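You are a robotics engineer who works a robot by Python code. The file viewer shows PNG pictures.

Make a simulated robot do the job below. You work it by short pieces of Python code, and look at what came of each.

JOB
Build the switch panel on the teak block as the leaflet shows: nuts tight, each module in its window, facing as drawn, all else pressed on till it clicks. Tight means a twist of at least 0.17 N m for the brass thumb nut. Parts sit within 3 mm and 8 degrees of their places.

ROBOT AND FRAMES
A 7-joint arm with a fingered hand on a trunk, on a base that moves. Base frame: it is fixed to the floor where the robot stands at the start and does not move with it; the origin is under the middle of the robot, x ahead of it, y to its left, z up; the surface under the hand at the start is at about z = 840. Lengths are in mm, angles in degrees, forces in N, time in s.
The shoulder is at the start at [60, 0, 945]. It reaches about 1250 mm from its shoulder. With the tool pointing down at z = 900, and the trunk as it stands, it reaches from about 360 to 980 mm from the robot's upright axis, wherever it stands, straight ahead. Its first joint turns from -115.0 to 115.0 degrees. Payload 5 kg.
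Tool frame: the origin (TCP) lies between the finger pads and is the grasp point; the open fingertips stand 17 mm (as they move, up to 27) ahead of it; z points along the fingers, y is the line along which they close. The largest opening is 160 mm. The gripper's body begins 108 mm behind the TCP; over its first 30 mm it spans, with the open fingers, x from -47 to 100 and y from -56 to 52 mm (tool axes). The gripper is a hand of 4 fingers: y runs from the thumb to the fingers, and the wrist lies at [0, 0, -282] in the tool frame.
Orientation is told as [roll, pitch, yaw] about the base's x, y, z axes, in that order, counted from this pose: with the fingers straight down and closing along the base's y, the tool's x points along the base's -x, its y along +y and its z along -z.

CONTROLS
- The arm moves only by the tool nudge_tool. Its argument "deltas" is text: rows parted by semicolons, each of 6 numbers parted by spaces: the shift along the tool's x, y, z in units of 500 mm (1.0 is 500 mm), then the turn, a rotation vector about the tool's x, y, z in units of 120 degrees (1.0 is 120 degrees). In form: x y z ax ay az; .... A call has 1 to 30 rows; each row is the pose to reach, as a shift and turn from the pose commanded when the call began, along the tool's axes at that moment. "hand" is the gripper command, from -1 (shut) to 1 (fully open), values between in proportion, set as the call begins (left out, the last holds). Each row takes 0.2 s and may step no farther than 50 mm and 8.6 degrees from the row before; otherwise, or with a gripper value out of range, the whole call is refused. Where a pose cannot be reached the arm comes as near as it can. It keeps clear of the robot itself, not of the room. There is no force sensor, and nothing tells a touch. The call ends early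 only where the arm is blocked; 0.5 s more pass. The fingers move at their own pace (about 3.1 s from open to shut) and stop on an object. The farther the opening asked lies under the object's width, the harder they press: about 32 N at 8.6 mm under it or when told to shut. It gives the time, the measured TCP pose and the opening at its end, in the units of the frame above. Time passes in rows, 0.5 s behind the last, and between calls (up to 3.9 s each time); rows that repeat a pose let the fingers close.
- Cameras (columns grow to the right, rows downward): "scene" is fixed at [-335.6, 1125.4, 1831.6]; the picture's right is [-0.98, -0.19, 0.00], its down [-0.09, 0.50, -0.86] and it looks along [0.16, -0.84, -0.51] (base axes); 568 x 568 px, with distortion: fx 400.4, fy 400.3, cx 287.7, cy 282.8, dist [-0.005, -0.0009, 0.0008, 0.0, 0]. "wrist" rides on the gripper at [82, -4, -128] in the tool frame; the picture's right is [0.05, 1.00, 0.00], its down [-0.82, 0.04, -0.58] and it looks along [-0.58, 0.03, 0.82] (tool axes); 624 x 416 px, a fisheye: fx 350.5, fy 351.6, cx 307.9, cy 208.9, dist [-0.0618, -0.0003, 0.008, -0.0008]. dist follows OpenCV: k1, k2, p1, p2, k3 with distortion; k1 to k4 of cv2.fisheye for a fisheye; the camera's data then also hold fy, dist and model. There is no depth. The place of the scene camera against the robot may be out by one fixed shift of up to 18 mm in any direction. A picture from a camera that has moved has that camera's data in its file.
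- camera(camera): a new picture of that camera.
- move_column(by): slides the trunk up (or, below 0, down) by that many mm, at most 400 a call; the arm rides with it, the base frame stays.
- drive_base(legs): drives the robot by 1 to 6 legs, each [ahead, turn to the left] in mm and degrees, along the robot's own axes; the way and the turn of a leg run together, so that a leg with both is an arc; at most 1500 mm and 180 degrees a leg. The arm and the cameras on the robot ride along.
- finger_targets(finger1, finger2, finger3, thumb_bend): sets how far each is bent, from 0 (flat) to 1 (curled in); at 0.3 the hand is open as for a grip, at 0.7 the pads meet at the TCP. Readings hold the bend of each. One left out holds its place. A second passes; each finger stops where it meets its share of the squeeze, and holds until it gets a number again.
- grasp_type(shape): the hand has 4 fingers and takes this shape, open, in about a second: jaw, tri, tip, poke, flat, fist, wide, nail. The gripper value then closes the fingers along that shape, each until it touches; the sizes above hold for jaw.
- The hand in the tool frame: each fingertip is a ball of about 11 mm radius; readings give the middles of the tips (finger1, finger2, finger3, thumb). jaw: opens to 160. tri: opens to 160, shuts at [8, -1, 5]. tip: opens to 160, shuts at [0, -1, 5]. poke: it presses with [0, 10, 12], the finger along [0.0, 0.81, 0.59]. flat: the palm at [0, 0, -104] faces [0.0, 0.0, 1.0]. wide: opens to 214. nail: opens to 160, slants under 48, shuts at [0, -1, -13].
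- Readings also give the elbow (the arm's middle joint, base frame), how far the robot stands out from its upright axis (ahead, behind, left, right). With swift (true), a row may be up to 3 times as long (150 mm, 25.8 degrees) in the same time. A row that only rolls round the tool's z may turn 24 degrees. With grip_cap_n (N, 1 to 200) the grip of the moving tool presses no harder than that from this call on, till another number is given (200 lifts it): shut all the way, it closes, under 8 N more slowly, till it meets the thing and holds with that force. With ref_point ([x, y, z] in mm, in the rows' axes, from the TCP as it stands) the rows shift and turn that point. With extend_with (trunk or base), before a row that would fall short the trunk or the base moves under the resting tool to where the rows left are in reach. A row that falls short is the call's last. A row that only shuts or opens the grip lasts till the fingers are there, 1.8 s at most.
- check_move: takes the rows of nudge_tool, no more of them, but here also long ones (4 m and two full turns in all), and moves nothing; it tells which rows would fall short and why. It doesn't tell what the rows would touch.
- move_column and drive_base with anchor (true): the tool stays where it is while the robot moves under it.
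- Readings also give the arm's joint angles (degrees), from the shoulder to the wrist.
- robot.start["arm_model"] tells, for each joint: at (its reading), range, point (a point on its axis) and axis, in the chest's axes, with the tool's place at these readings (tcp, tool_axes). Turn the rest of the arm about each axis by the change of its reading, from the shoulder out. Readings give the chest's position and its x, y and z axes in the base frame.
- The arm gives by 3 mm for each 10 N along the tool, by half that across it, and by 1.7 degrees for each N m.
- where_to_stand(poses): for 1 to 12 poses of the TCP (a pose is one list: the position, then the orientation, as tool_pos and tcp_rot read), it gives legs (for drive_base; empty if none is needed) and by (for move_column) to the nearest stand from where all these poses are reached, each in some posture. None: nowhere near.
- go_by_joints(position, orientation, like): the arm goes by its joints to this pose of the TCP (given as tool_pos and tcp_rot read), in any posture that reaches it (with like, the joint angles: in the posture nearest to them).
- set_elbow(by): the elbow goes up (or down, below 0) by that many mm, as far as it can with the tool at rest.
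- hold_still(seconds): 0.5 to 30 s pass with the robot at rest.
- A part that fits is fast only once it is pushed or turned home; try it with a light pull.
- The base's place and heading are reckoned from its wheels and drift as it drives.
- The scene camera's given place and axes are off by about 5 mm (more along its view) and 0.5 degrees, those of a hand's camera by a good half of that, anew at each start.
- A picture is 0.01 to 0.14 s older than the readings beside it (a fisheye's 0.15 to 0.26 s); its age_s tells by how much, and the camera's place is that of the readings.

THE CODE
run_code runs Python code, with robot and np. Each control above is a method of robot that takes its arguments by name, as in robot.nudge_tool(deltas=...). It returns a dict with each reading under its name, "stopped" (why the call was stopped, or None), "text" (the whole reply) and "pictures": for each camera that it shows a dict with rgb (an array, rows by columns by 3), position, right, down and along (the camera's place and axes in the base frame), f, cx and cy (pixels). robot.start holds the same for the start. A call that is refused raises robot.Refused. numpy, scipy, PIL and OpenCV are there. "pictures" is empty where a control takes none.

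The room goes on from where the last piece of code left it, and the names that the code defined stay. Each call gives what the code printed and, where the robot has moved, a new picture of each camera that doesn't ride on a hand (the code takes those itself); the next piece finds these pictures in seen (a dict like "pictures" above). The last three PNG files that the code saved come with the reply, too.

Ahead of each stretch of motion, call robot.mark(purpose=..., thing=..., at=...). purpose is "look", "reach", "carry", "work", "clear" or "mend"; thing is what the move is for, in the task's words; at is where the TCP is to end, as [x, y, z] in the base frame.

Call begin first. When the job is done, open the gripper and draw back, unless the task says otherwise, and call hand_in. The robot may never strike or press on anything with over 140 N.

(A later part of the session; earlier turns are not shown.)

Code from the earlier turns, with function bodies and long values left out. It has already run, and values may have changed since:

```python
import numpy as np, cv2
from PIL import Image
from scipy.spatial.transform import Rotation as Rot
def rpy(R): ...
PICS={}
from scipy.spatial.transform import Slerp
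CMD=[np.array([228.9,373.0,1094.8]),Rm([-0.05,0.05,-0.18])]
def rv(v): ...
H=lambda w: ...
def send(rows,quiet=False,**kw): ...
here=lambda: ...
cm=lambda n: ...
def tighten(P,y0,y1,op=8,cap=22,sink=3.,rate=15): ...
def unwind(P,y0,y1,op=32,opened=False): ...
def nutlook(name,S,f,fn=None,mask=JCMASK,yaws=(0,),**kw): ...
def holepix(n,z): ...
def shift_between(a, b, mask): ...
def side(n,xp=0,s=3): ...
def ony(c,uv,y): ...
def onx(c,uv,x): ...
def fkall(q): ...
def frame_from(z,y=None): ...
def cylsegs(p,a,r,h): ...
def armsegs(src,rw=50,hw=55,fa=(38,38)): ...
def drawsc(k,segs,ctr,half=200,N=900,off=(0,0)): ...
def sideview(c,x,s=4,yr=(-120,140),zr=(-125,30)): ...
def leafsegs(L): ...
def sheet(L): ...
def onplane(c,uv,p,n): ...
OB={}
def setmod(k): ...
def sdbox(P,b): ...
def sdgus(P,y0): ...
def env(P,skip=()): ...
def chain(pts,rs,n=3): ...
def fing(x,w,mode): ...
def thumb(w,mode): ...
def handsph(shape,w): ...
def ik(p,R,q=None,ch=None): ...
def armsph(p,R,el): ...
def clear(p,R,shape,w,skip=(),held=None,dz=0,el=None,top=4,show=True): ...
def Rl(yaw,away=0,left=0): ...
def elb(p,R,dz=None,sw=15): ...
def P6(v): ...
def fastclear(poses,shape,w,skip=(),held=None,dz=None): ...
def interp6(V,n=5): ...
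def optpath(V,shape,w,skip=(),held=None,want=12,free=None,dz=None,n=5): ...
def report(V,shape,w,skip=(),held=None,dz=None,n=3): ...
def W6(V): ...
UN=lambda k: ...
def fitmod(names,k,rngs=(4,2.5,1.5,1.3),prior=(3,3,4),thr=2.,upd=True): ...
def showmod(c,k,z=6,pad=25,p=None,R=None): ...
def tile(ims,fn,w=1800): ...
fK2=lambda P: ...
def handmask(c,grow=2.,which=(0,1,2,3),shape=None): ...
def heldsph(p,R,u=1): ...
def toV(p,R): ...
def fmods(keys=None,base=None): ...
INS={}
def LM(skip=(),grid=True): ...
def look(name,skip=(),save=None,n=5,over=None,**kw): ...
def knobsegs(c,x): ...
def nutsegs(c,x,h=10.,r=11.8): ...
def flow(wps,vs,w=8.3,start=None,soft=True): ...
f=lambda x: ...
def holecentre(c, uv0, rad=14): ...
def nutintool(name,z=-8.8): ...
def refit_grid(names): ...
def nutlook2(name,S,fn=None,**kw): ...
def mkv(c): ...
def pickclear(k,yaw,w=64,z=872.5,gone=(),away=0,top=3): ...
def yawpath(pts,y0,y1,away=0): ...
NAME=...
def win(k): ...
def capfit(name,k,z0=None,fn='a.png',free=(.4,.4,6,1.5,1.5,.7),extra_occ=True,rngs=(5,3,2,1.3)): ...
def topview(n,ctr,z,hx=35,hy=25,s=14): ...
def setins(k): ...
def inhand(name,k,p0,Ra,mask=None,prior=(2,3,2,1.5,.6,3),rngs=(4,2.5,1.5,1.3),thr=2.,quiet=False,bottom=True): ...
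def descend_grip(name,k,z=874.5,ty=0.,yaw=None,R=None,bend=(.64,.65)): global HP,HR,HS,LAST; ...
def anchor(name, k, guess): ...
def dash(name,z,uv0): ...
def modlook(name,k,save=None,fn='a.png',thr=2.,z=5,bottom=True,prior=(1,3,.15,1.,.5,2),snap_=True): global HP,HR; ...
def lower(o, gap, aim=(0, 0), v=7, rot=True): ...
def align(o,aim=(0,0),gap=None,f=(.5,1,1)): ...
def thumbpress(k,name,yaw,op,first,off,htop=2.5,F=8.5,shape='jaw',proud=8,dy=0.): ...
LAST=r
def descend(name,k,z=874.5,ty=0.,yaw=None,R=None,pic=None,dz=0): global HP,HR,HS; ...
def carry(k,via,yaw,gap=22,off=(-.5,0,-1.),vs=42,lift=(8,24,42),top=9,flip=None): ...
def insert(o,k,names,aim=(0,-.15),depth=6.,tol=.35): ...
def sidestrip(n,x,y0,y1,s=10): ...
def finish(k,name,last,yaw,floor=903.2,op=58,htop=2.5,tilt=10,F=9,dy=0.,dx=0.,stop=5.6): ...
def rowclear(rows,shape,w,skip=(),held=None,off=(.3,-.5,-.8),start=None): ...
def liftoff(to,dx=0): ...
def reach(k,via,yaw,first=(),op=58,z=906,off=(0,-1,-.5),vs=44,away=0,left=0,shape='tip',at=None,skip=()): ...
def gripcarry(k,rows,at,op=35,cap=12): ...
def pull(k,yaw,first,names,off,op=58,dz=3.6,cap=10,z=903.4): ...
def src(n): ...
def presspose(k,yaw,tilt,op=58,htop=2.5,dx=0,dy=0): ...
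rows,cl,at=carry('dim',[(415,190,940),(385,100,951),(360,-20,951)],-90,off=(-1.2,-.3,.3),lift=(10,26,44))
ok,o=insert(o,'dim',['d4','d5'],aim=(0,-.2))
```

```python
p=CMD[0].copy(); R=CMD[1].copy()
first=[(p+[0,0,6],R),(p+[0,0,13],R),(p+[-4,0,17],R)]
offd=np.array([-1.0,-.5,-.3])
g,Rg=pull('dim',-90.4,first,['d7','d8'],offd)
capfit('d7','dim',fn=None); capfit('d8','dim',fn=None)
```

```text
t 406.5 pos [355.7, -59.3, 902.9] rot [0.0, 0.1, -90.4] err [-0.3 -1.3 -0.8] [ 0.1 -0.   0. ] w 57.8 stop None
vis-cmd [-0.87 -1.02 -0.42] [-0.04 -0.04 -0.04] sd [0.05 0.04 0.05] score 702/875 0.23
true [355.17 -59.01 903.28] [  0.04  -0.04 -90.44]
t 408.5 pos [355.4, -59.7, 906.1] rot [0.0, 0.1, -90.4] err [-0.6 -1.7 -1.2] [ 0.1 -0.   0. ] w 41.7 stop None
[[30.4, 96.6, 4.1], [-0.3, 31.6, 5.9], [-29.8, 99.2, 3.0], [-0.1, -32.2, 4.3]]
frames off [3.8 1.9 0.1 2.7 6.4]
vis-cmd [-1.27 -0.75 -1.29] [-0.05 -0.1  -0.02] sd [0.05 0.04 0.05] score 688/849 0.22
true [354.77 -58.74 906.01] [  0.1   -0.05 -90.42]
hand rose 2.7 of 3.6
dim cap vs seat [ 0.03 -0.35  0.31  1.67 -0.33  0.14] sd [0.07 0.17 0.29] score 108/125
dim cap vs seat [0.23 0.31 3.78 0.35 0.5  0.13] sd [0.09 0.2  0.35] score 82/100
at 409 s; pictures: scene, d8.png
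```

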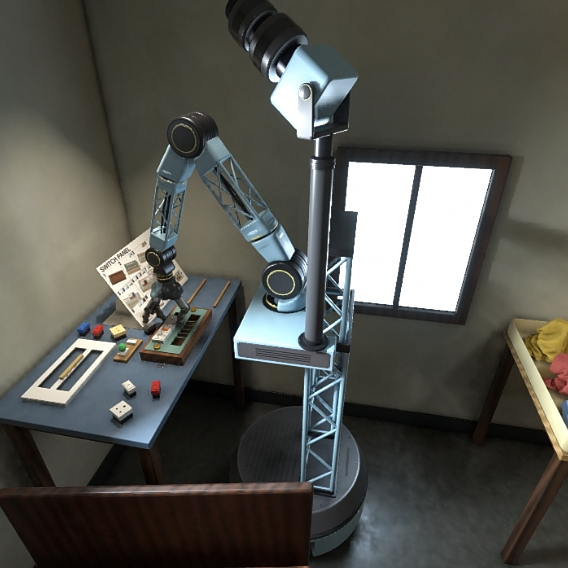

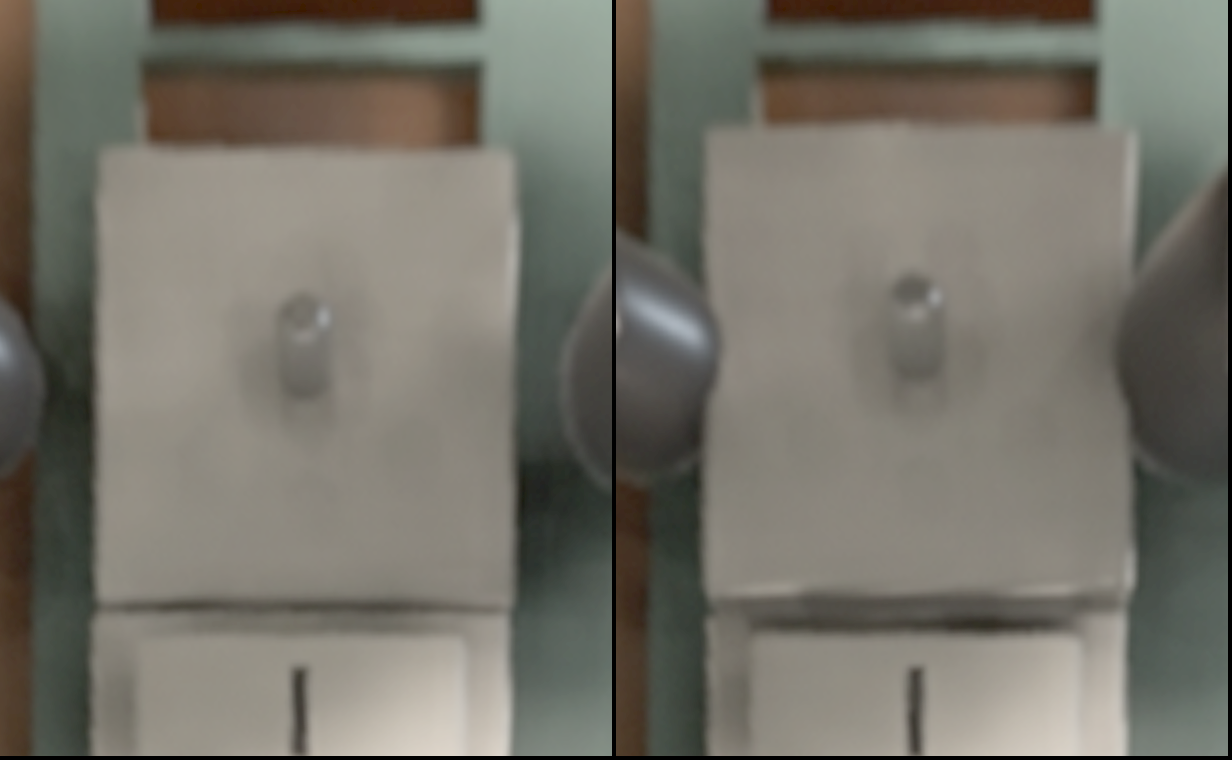

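```python
INS.pop('dim',None); OB.pop('i_dim',None)
robot.mark(purpose='mend',thing='dimmer module, lift clear of the catch',at=[356,-58,918])
p=CMD[0].copy(); R=CMD[1].copy()
r=send([(p+[.4,.4,z],R) for z in(3,8,11.5,12)])
pt,Rt=PICS['d8']['true']; pw,Rw=win('dim'); HP=Rt.T@(pw+[.2,.3,3.8]-pt); HR=Rt.T@Rw; print(HP)
o=modlook('d9','dim',bottom=False,prior=(1,1.5,1,1.5,1,1),fn='a.png')
```

```text
t 409.5 pos [355.5, -58.6, 919.1] rot [0.0, 0.1, -90.4] err [-0.9 -1.  -0.2] [ 0.1 -0.   0. ] w 41.2 stop None
[0.56 0.96 4.77]
frames off [2.4 4.5 0.6 2.4 0.6 3.6]
in hand dim [-0.5   1.08  5.6 ] moved [-1.06  0.12  0.83 -0.38  1.8  -0.43] sd [0.11 0.05 0.2  0.4  0.39 0.15] score 92/124
vis-cmd [-1.36 -0.89 -2.09] [-0.04 -0.05 -0.02] sd [0.06 0.05 0.06] score 684/843 0.22
top-win [ 0.62 -0.5  14.17] bottom-win xy [0.82 0.6 ] bottom over grid -5.2 angles [ 1.81 -0.34  0.44]
at 410 s; pictures: scene, a.png
```

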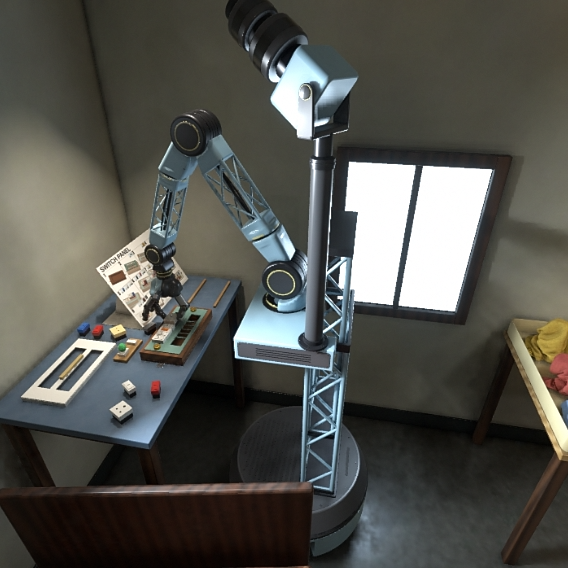

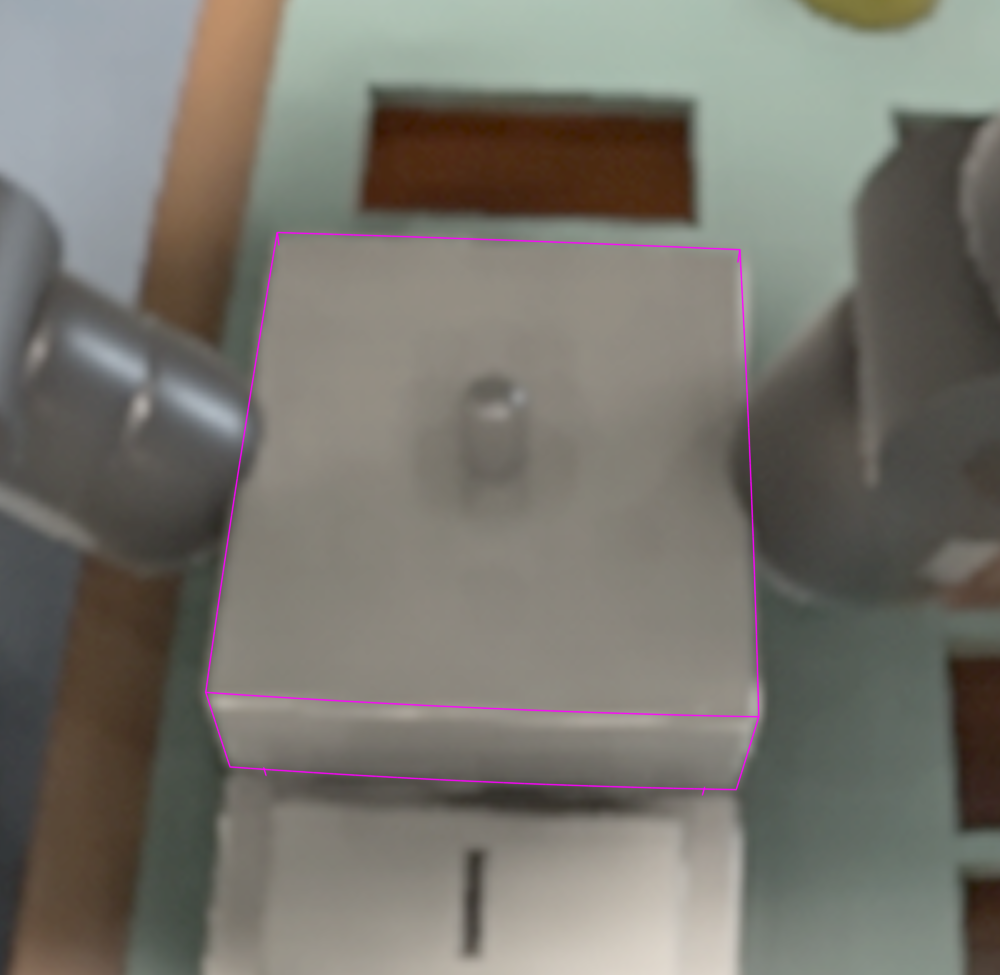

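```python
q,Rp=finish('dim','d10','d9',-90,htop=10,tilt=14,F=15.5,dy=.6,stop=4.)
Image.fromarray(PICS['d10']['rgb'].astype(np.uint8)[::-1,::-1]).resize((1248,832),Image.BICUBIC).save('a.png'); print(LAST['fingertips'])
```

```text
t 410.5 pos [354.9, -58.8, 908.1] rot [0.0, 0.1, -90.4] err [-1.5 -1.2 -1. ] [ 0.1 -0.   0. ] w 41.2 stop None
[395. -58. 934.] [ 14.   0. -90.] th/i_wh1 19 f3/leaf 24 f1/leaf 29 el [ 147.   78. 1617.]
t 414.6 pos [392.0, -59.8, 935.6] rot [12.0, 0.3, -90.1] err [-4.2 -2.8 11.5] [ 0.3  2.  -0.1] w 55.9 stop None
frames off [0.3 4.1 2.5 0.7 5.8]
vis-cmd [-5.33 -1.35 10.39] [ 0.23  2.02 -0.08] sd [0.05 0.06 0.06] score 885/1132 0.25
true [390.87 -58.35 934.44] [ 11.98   0.23 -90.09]
proud was 4.0 thumb centre - seat [-4.43 -0.35 -1.63] force ~42 N
dim cap vs seat [ 0.15 -0.1   0.96  1.72  0.02  0.37] sd [0.08 0.21 0.44] score 80/94
[[30.1, 122.8, -12.5], [0.1, 39.3, 7.6], [-29.9, 123.2, -12.6], [-0.1, -37.0, 3.1]]
at 415 s; pictures: scene, c.png, a.png
```

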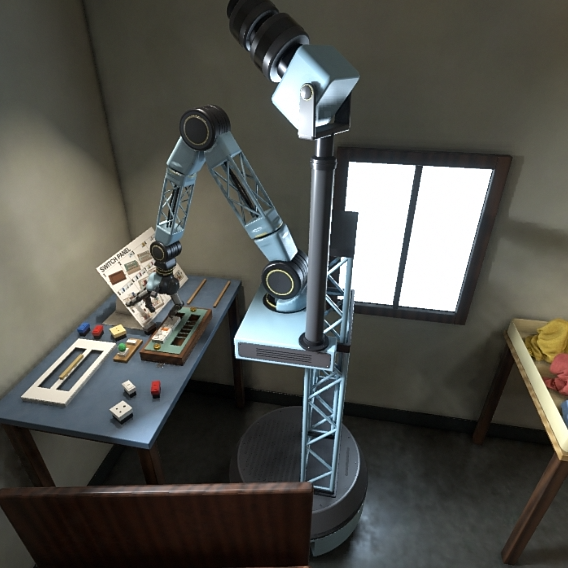

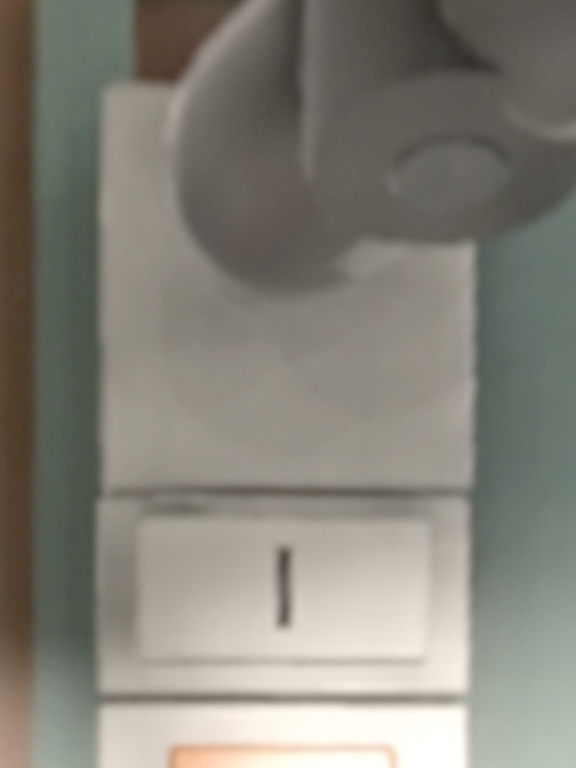

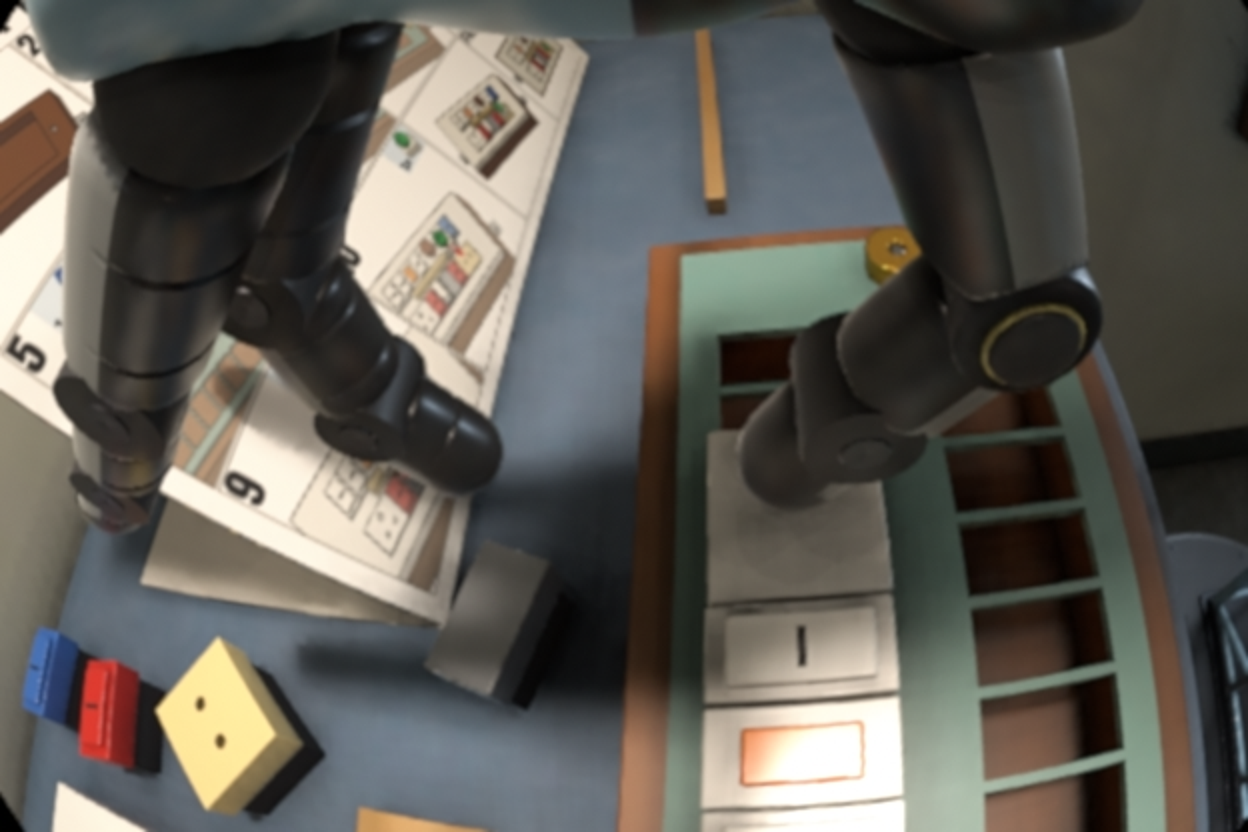

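```python
p=CMD[0].copy(); R=CMD[1].copy()
first=[(p+[0,0,8],R),(p+[0,0,17],R),(p+[-4,0,21],R)]
offd=np.array([-1.0,-.9,-.3])
g,Rg=pull('dim',-90.4,first,['d11','d12'],offd)
capfit('d11','dim',fn=None); capfit('d12','dim',fn=None)
```

```text
t 417.3 pos [355.8, -58.1, 903.0] rot [-0.1, -0.1, -90.3] err [-0.2 -0.5 -0.7] [-0.1  0.1  0.1] w 57.6 stop None
frames off [1.2 0.2 4.3 1.5 2.1]
vis-cmd [-1.2  -0.44  0.03] [-0.07 -0.01  0.01] sd [0.05 0.04 0.05] score 688/869 0.25
true [354.83 -58.02 903.73] [  0.01  -0.07 -90.39]
t 419.4 pos [354.2, -57.9, 906.6] rot [0.0, -0.1, -90.3] err [-1.8 -0.3 -0.7] [-0.1  0.   0.1] w 41.0 stop None
[[29.5, 97.0, 3.7], [-0.4, 31.2, 6.4], [-29.7, 104.0, 1.3], [0.1, -33.7, 4.2]]
vis-cmd [-1.78 -0.68 -0.73] [-0.08 -0.08  0.04] sd [0.05 0.04 0.06] score 680/852 0.23
true [354.26 -58.27 906.57] [  0.08  -0.08 -90.36]
hand rose 2.8 of 3.6
dim cap vs seat [ 0.05  0.58  0.25 -0.82  0.2   0.07] sd [0.07 0.17 0.29] score 112/124
dim cap vs seat [-0.16  0.12  3.97  0.14 -0.26  0.05] sd [0.08 0.19 0.32] score 90/107
at 419 s; pictures: scene, d12.png
```

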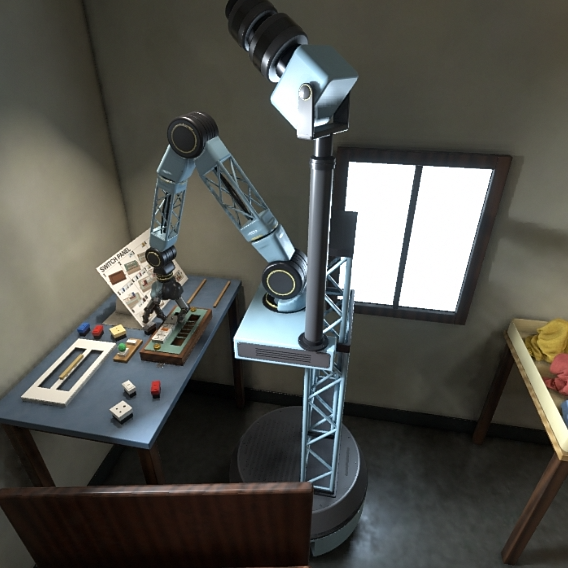

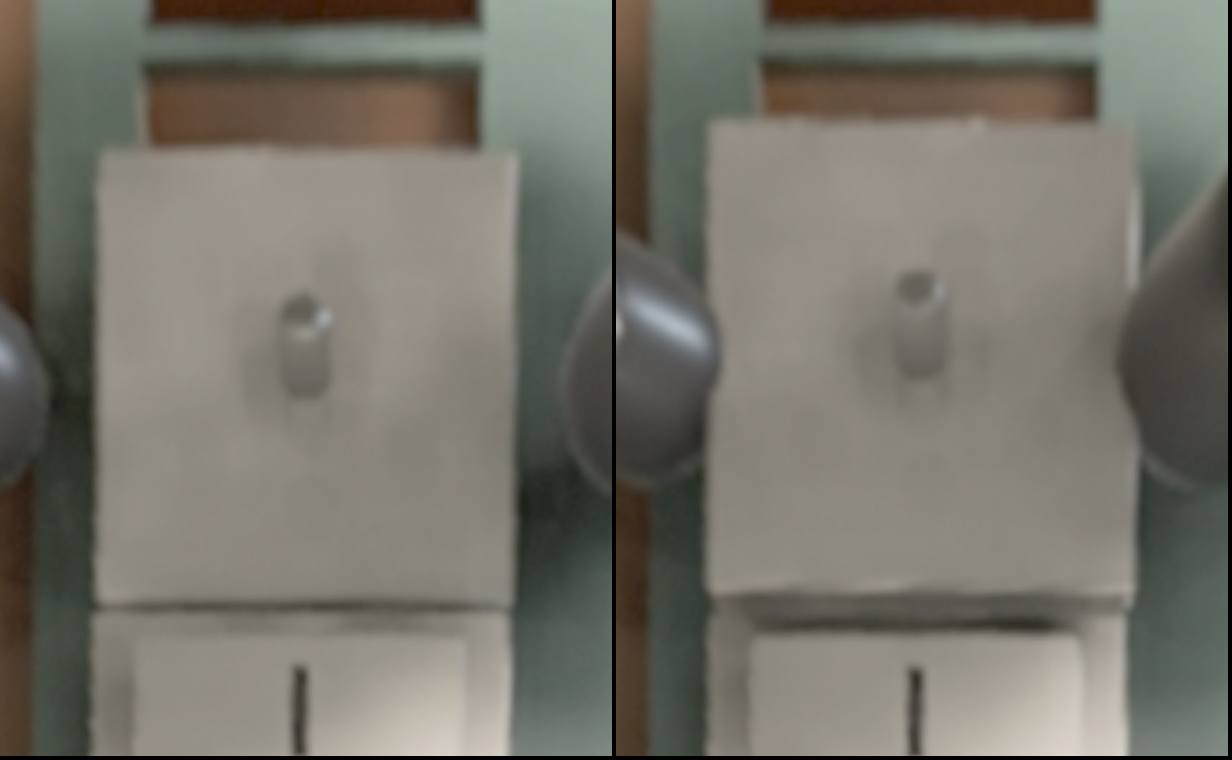

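```python
INS.pop('dim',None); OB.pop('i_dim',None)
robot.mark(purpose='mend',thing='dimmer module, see whether it rests on its catch',at=[355,-58,906])
p=CMD[0].copy(); R=CMD[1].copy()
r=send([(p,R)],hand=H(56)); c=look('d13',skip=('dim',)); capfit('d13','dim',fn=None)
pw,Rw=win('dim')
tile([topview(n,pw,pw[2],hx=34,hy=42,s=9) for n in('d11','d12','d13')],'a.png',w=2000)
```

```text
t 420.9 pos [353.9, -57.9, 906.7] rot [0.0, -0.1, -90.3] err [-2.1 -0.3 -0.6] [-0.1  0.   0.1] w 55.3 stop None
frames off [4.6 0.5 0.4 1.4 0.6]
vis-cmd [-2.48 -0.92 -0.8 ] [-0.08 -0.04  0.03] sd [0.05 0.04 0.05] score 692/867 0.23
true [353.56 -58.51 906.5 ] [  0.04  -0.08 -90.37]
dim cap vs seat [-0.32 -0.11  1.32  0.78  0.27  0.  ] sd [0.07 0.18 0.3 ] score 110/129
at 421 s; pictures: scene, a.png
```

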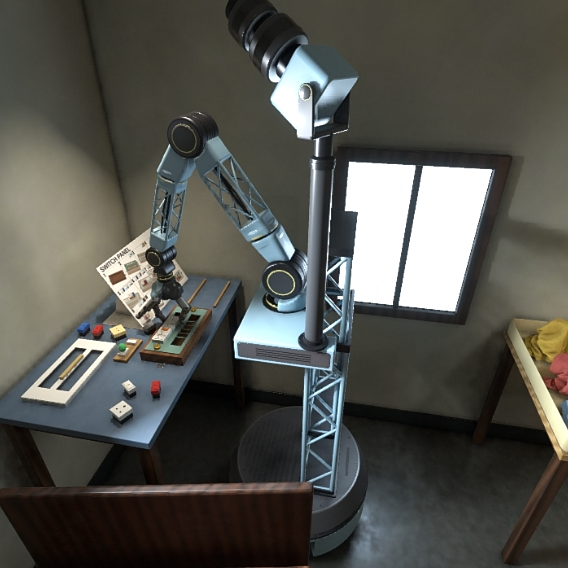

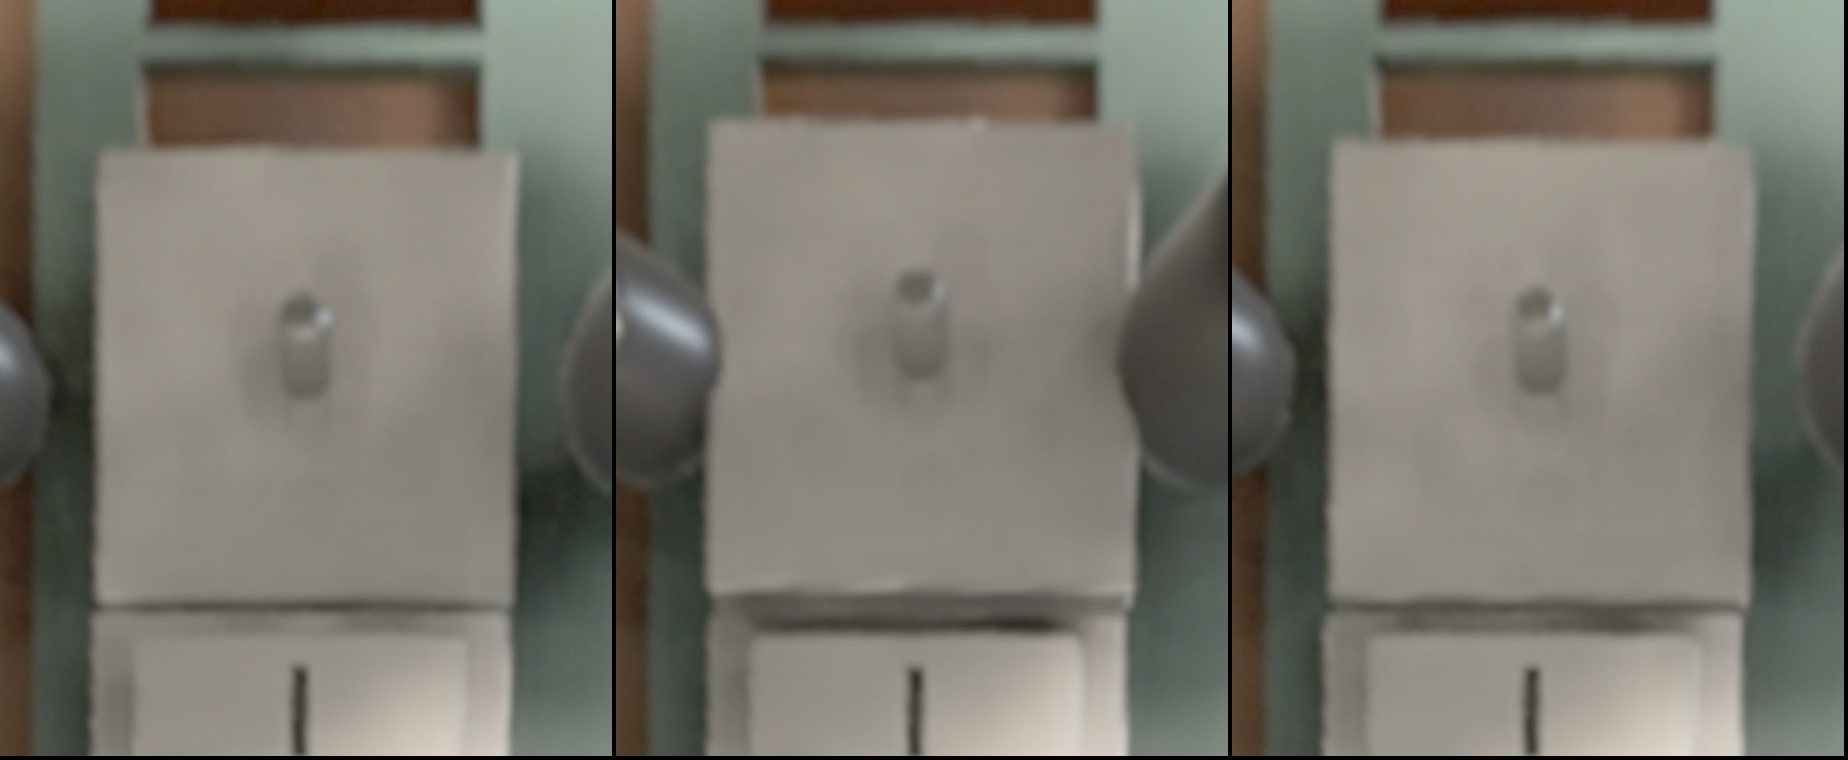

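```python
c=look('d14',skip=('dim',)); capfit('d14','dim',fn=None)
for n in ['q%d'%i for i in range(1,9)]+['m%d'%i for i in range(1,33)]:
    cc=PICS[n]
    if 'true' in cc: print(n,np.round(cc['true'][0],1),np.round(rpy(cc['true'][1]),1),'cmd',np.round(cc['cmd'][0],1) if 'cmd' in cc else None, cc.get('w',None))
print(PICS['m32'].keys())
```

```text
frames off [0.1 2.5 2.  5.  7.7]
vis-cmd [-2.48 -0.92 -0.8 ] [-0.08 -0.04  0.02] sd [0.05 0.04 0.05] score 695/869 0.24
true [353.56 -58.5  906.5 ] [  0.04  -0.08 -90.38]
dim cap vs seat [-0.32 -0.12  1.3   0.74  0.32  0.02] sd [0.07 0.17 0.29] score 113/132
q1 [ 311.2 -160.   903.1] [-0.1 -0.3 98. ] cmd [ 308.4 -158.5  904.3] None
q2 [ 310.8 -158.1  902.5] [ -0.2  -0.  107.9] cmd [ 308.1 -157.7  904.3] None
q3 [ 311.2 -159.   903. ] [ -0.    0.  108.2] cmd [ 308.1 -158.   904.3] None
q4 [ 311.  -158.5  902.7] [  0.2   0.1 108. ] cmd [ 308.1 -158.   904.3] None
q5 [ 310.4 -158.8  902.8] [  0.   -0.2 108. ] cmd [ 308.1 -158.   904.3] None
q6 [ 308.7 -157.4  883.1] [   0.2    0.3 -147. ] cmd [ 308.1 -158.   884.6] None
q7 [ 311.5 -161.4  886.3] [ -0.3   0.1 108.8] cmd [ 308.7 -158.9  884.6] None
q8 [ 310.5 -162.5  886.2] [-0.4  0.  93.7] cmd [ 308.7 -158.9  884.6] None
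m1 [465.  392.  913.2] [ -0.2  -0.1 -72.1] cmd [464.5 391.  913.2] None
m2 [352.3  56.3 922.4] [ -0.2   0.2 -90.3] cmd [353.   56.5 923.5] None
m3 [353.5  56.4 912.3] [ -0.1   0.2 -90.3] cmd [353.4  56.4 913.5] None
m5 [398.8  57.4 928.6] [ -0.1   0.2 -90.3] cmd [399.2  56.6 929.6] None
m6 [398.4  57.2 919.1] [ -1.1   0.3 -90.5] cmd [399.2  56.6 915.1] None
m7 [399.   57.2 918.9] [ -2.    0.3 -90.5] cmd [399.2  56.6 909.6] None
m8 [353.5  56.2 903.2] [ -0.1   0.2 -90.3] cmd [354.2  56.9 904.3] None
m9 [353.8  56.3 904.5] [ -0.1   0.2 -90.3] cmd [354.2  56.9 908.3] None
m10 [464.1 316.2 905.4] [  0.3  -0.  -66.3] cmd [464.3 316.6 906.6] None
m11 [463.8 317.5 874.8] [  0.3  -0.2 -66.3] cmd [464.9 317.2 875.7] None
m12 [348.4  33.2 940.9] [  1.3  -0.9 -90.4] cmd [349.   32.3 941.1] None
m13 [349.   31.2 920.6] [  0.7  -0.6 -89.8] cmd [349.9  31.3 921.4] None
m14 [349.   31.2 920.6] [  0.7  -0.6 -89.8] cmd [349.9  31.3 921.4] None
m15 [341.5  31.4 918.6] [  5.5  -0.6 -90.3] cmd [343.   32.4 920.5] None
m16 [342.3  33.  912.3] [  5.5  -0.6 -89.8] cmd [343.6  33.5 912.5] None
m17 [405.5  30.8 919. ] [ -1.3  -0.  -90.2] cmd [406.1  30.9 912.4] None
m18 [245.2 187.8 905.1] [ 0.2 -0.2  5.1] cmd [244.4 190.3 907. ] None
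m19 [244.3 189.7 876. ] [ 0.2 -0.2  6.1] cmd [244.4 191.6 876.4] None
m20 [355.4   6.  942.9] [  0.1  -0.  -89.4] cmd [357.    6.5 942.2] None
m21 [355.1   6.6 922.6] [  0.1  -0.6 -89.9] cmd [356.6   6.9 921.3] None
m22 [355.4   6.7 913.7] [  0.2  -0.6 -89.9] cmd [356.4   6.7 911.9] None
m23 [387.6   4.2 925.7] [  9.7  -0.1 -90.4] cmd [396.7   5.3 919.4] None
m24 [305.8 201.5 906. ] [ -0.1  -0.  -45.2] cmd [307.4 202.8 906.5] None
m25 [307.3 202.8 875.7] [  0.    0.3 -45.1] cmd [309.  203.3 875.3] None
m26 [357.2 -19.9 939. ] [  0.    0.3 -90.3] cmd [357.7 -19.1 940.5] None
m27 [354.1 -19.9 925.2] [  0.5   0.3 -90.2] cmd [355.3 -18.3 922.8] None
m28 [354.3 -18.6 911.8] [  0.5   0.3 -89.7] cmd [356.  -17.5 910. ] None
m29 [394.2 -22.1 926.1] [  8.4   0.1 -90.4] cmd [397.6 -20.7 917.7] None
m30 [389.5   5.9 924.4] [  7.9   0.1 -90.5] cmd [394.3   6.5 915. ] None
m31 [354.1   5.6 902. ] [  0.2   0.1 -90.5] cmd [356.6   6.1 902.9] None
m32 [355.2   5.4 903.2] [  0.2   0.1 -90.5] cmd [356.6   6.1 906.5] None
dict_keys(['position', 'right', 'down', 'along', 'f', 'cx', 'cy', 'fy', 'dist', 'model', 'age_s', 'rgb', 'tool_pos', 'tcp_rot', 'fingertips', 'joint angles', 'gripper_width', 'bend', 'cmd', 'shape', 'mask', 'tp', 'f32', 'd', 'true'])
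at 421 s; pictures: none, as the robot has not moved
```

```python
ims=[]
for n,k in(('m3','wh3'),('m5','wh3'),('m6','wh3'),('m7','wh3'),('m8','wh3'),('m9','wh3'),('m16','wh4'),('m17','wh4'),('m22','org'),('m23','org'),('m26','org'),('m28','org'),('m29','org'),('m30','org'),('m31','org'),('m32','org')):
    pw,Rw=win(k); i=topview(n,pw,pw[2],hx=36,hy=30,s=6).copy(); cv2.putText(i,n+' '+k,(5,20),0,.7,(255,0,255),2)
    cv2.rectangle(i,(int((36-23.1)*6),int((30-12.4)*6)),(int((36+23.1)*6),int((30+12.4)*6)),(0,255,255),1); ims.append(i)
tile(ims,'a.png',w=1800)
```

```text
at 421 s; pictures: a.png
```

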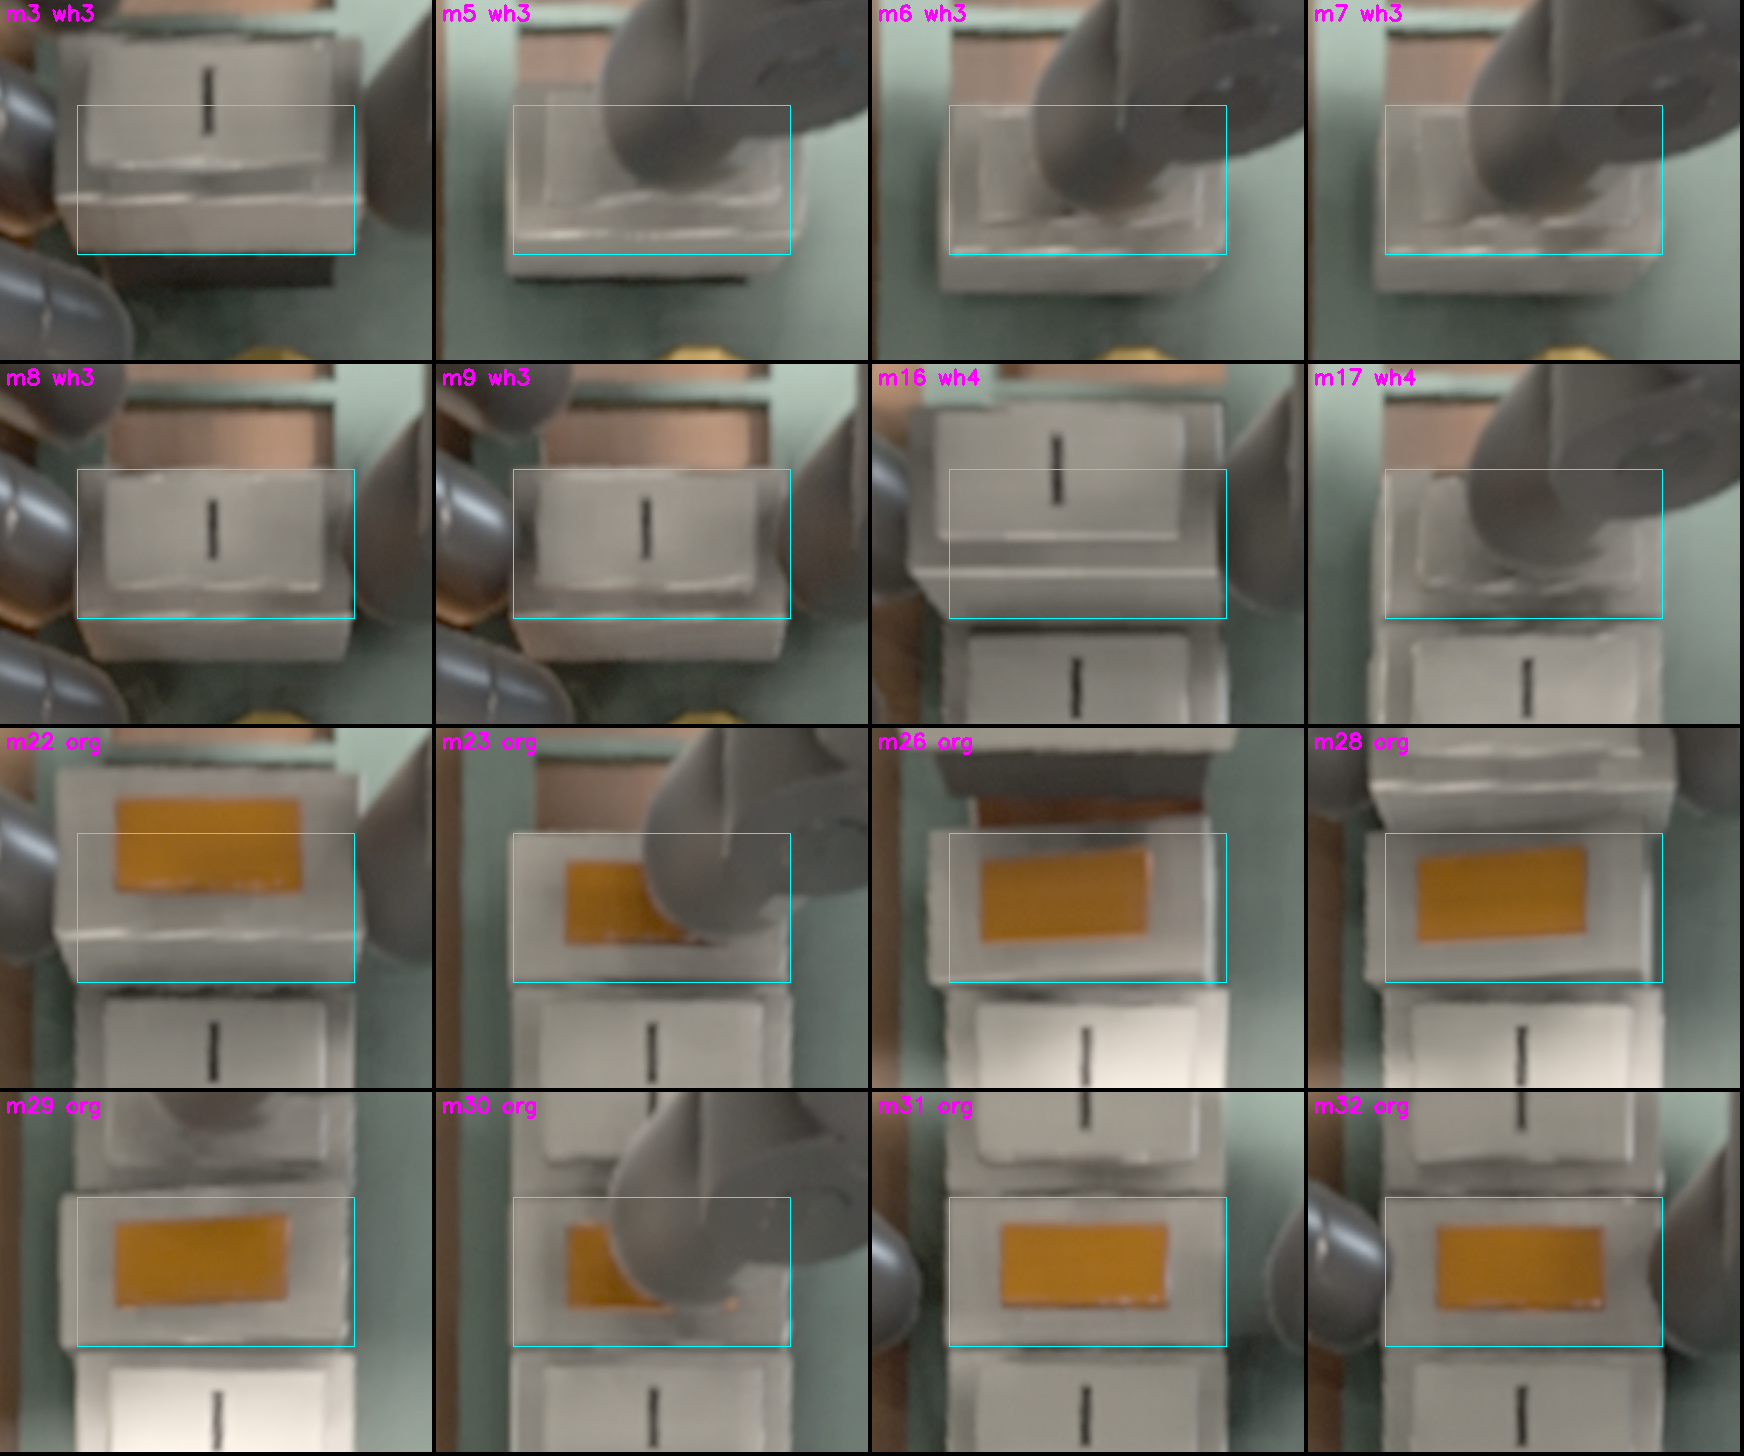

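```python
def press(k,name,yaw,off,proud,op=58,htop=2.5,tilt=10,F=10,dy=0.,dx=0.,purpose='work',rise=None):
    p=CMD[0].copy(); R=CMD[1].copy(); pw,Rw=win(k); Rp=Rl(yaw)@rv([-tilt,0,0])
    if (Rp@[0,1,0])[2]<0: Rp=Rl(yaw)@rv([tilt,0,0])
    th=np.array([0,-(op/2+12.5),4]); tq=pw+[dx,dy,htop+16.1]-off; q=tq-Rp@th
    robot.mark(purpose=purpose,thing=NAME[k],at=[round(float(v)) for v in q+off])
    t0=p+R@th; zt=tq[2]+proud+7; sl_=Slerp([0,1],Rot.from_matrix([R,Rp])); at=lambda t,u:(t-sl_(u).as_matrix()@th,sl_(u).as_matrix())
    mix=lambda u,z:np.r_[t0[:2]*(1-u)+tq[:2]*u,z]
    rows=[at(mix(0,(t0[2]+zt)/2+2),.1),at(mix(.12,zt+1),.35),at(mix(.6,zt+1),.75),at(mix(.97,zt),1),at(mix(1,zt-2),1)]
    rows+=[(q+[0,0,z],Rp) for z in(proud-1,-3.5,-F+1.5,-F,-F)]
    r=send(rows,hand=H(op)); c=look(name); pt,Rt=PICS[name]['true']
    print('force ~%.0f N'%((pt[2]-CMD[0][2]-off[2])/.3)); x=capfit(name,k,fn=None); setins(k)
    Image.fromarray(topview(name,pw+[0,12,0],pw[2],hx=36,hy=48,s=8)).save('c.png'); return q,Rp
q,Rp=press('dim','d15',-90,np.array([-1.2,-.8,-.4]),2.5,htop=10,tilt=14,F=12,dy=.6,purpose='mend')
```

```text
t 423.4 pos [392.9, -58.3, 934.8] rot [12.2, 0.2, -90.1] err [-3.1 -1.2  8.9] [ 0.2  1.8 -0.1] w 56.1 stop None
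frames off [0.3 1.2 6.5 3.2 0.5]
vis-cmd [-5.03 -0.19  9.07] [ 0.15  1.83 -0.08] sd [0.06 0.06 0.06] score 886/1124 0.25
true [391.01 -57.27 934.93] [ 12.17   0.15 -90.08]
force ~32 N
dim cap vs seat [ 0.04 -0.31  0.63  1.78  0.53  0.09] sd [0.08 0.2  0.41] score 89/95
at 423 s; pictures: scene, c.png
```

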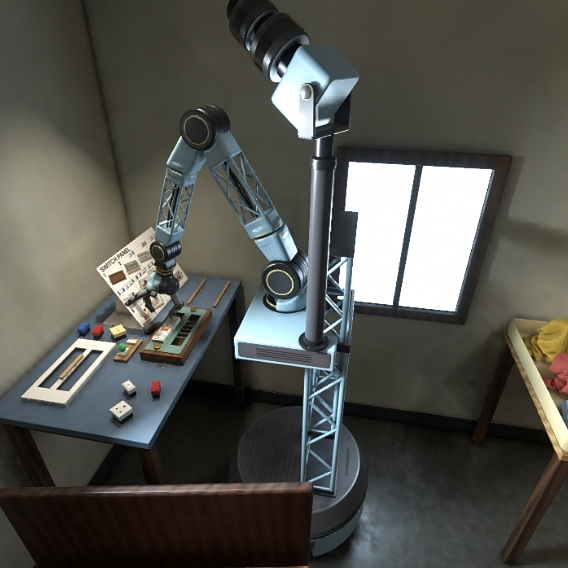

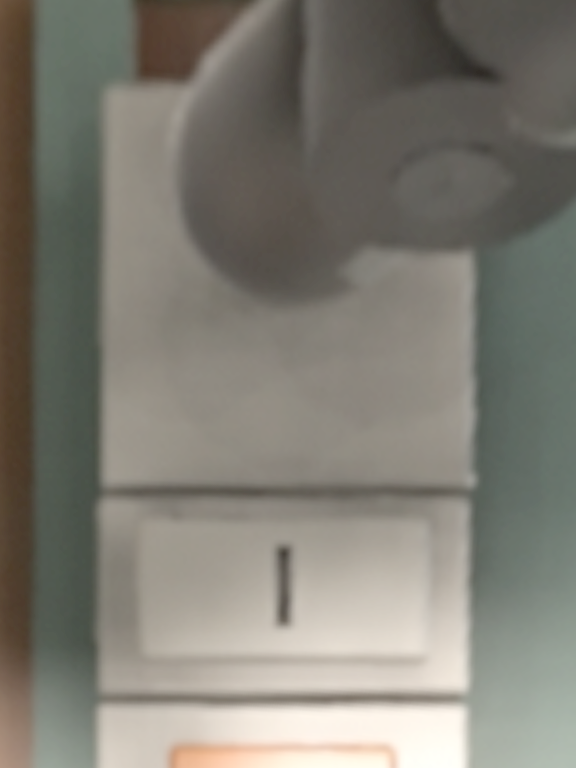

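```python
p=CMD[0].copy(); R=CMD[1].copy()
first=[(p+[0,0,7],R),(p+[0,0,15],R),(p+[-4,0,19],R)]
offd=np.array([-1.6,-.5,-.1])
g,Rg=pull('dim',-90.4,first,['d16','d17'],offd,cap=3,dz=2.2,z=902.6)
capfit('d16','dim',fn=None); capfit('d17','dim',fn=None)
```

```text
t 426.4 pos [355.3, -58.5, 900.8] rot [-0.1, 0.1, -90.4] err [-1.3 -0.5 -1.9] [0.1 0.1 0. ] w 58.0 stop None
frames off [2.8 0.1 3.5 4.5 6.4]
vis-cmd [-1.41 -0.9  -0.9 ] [-0.    0.04 -0.06] sd [0.05 0.04 0.05] score 694/871 0.24
true [355.23 -58.88 901.8 ] [ -0.04  -0.   -90.46]
t 428.3 pos [356.4, -59.1, 903.1] rot [0.0, 0.1, -90.4] err [-0.2 -1.1 -1.8] [ 0.1 -0.   0. ] w 42.2 stop None
[[31.1, 124.2, -14.7], [0.0, 31.2, 5.9], [-30.0, 120.8, -11.4], [0.8, -36.4, 4.3]]
frames off [1.7 0.2 3.8 3.8 1.2]
vis-cmd [-0.92 -0.83 -1.98] [-0.02 -0.08 -0.05] sd [0.05 0.04 0.05] score 684/855 0.24
true [355.72 -58.81 902.92] [  0.08  -0.02 -90.45]
hand rose 1.1 of 2.2
dim cap vs seat [ 0.07 -0.38  0.18  1.59 -0.16  0.2 ] sd [0.07 0.18 0.29] score 106/122
dim cap vs seat [ 0.09 -0.25  0.39  1.69 -0.11  0.08] sd [0.07 0.2  0.34] score 96/105
at 428 s; pictures: scene, d17.png
```

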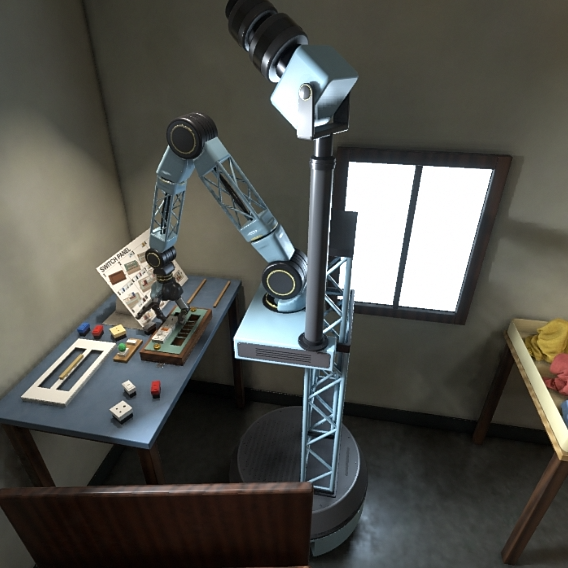

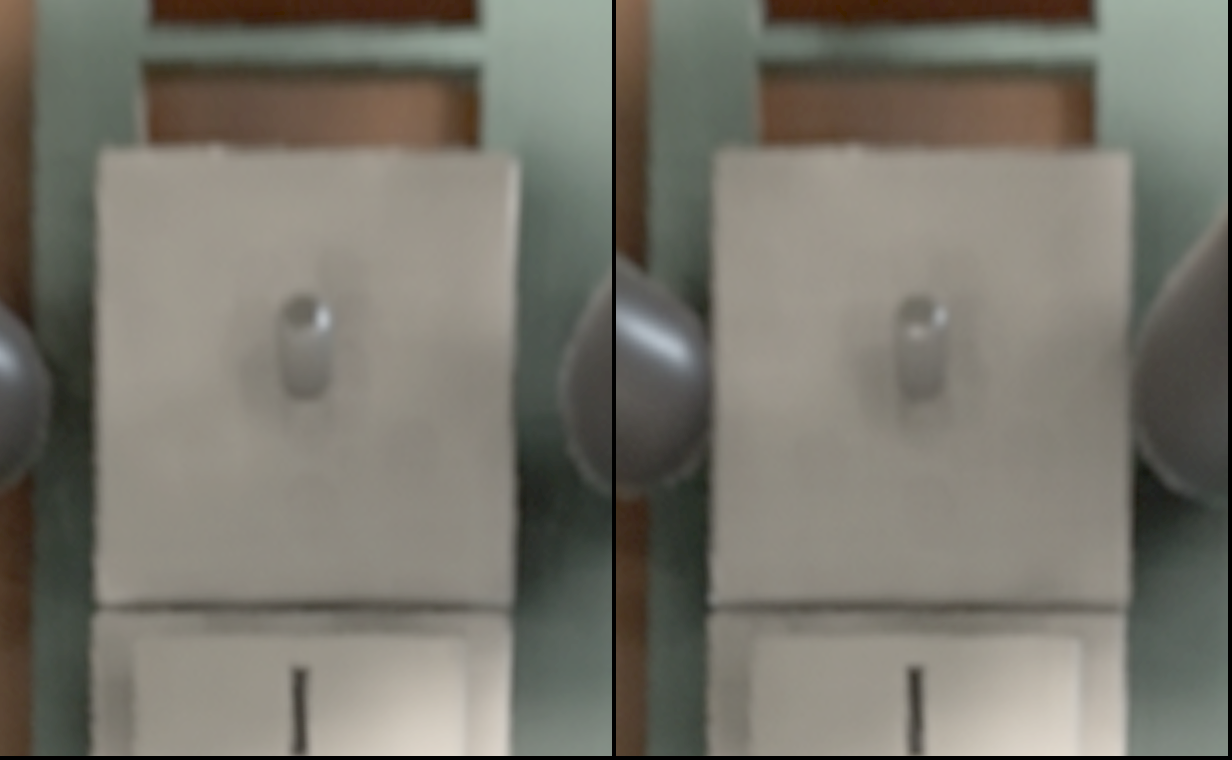

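```python
c=look('d18',skip=('dim',)); print(PICS['d18']['fingertips'],PICS['d18']['gripper_width']); capfit('d18','dim',fn=None)
p=CMD[0].copy(); R=CMD[1].copy()
r=send([(p,R),(p,R),(p+[0,0,1],R),(p+[0,0,2],R),(p+[0,0,2],R)]); print(r['fingertips'])
c=look('d19',skip=('dim',)); capfit('d19','dim',fn=None)
tile([topview(n,pw,pw[2],hx=34,hy=42,s=9) for n in('d16','d18','d19')],'a.png',w=2000)
```

```text
frames off [ 0.5 11.   0.7  0.6  3.8]
vis-cmd [-0.93 -0.83 -1.98] [-0.02 -0.08 -0.05] sd [0.05 0.04 0.05] score 679/856 0.25
true [355.71 -58.82 902.92] [  0.08  -0.02 -90.45]
[[31.1, 124.2, -14.7], [0.0, 31.2, 5.9], [-30.0, 120.8, -11.4], [0.8, -36.4, 4.3]] 42.2
dim cap vs seat [ 0.08 -0.25  0.39  1.68 -0.12  0.07] sd [0.07 0.2  0.34] score 95/104
t 429.5 pos [355.8, -59.6, 903.0] rot [0.0, 0.1, -90.4] err [-0.8 -1.6 -3.9] [ 0.1 -0.   0. ] w 41.6 stop None
[[29.9, 111.7, -5.0], [0.0, 31.2, 5.9], [-29.2, 113.2, -5.0], [0.3, -35.3, 3.8]]
vis-cmd [-1.38 -0.9  -3.02] [-0.03 -0.13 -0.04] sd [0.05 0.04 0.05] score 687/871 0.25
true [355.26 -58.88 903.88] [  0.13  -0.02 -90.44]
dim cap vs seat [ 0.03  0.58  0.22 -0.87  0.21 -0.09] sd [0.09 0.22 0.38] score 84/97
at 430 s; pictures: scene, a.png
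```

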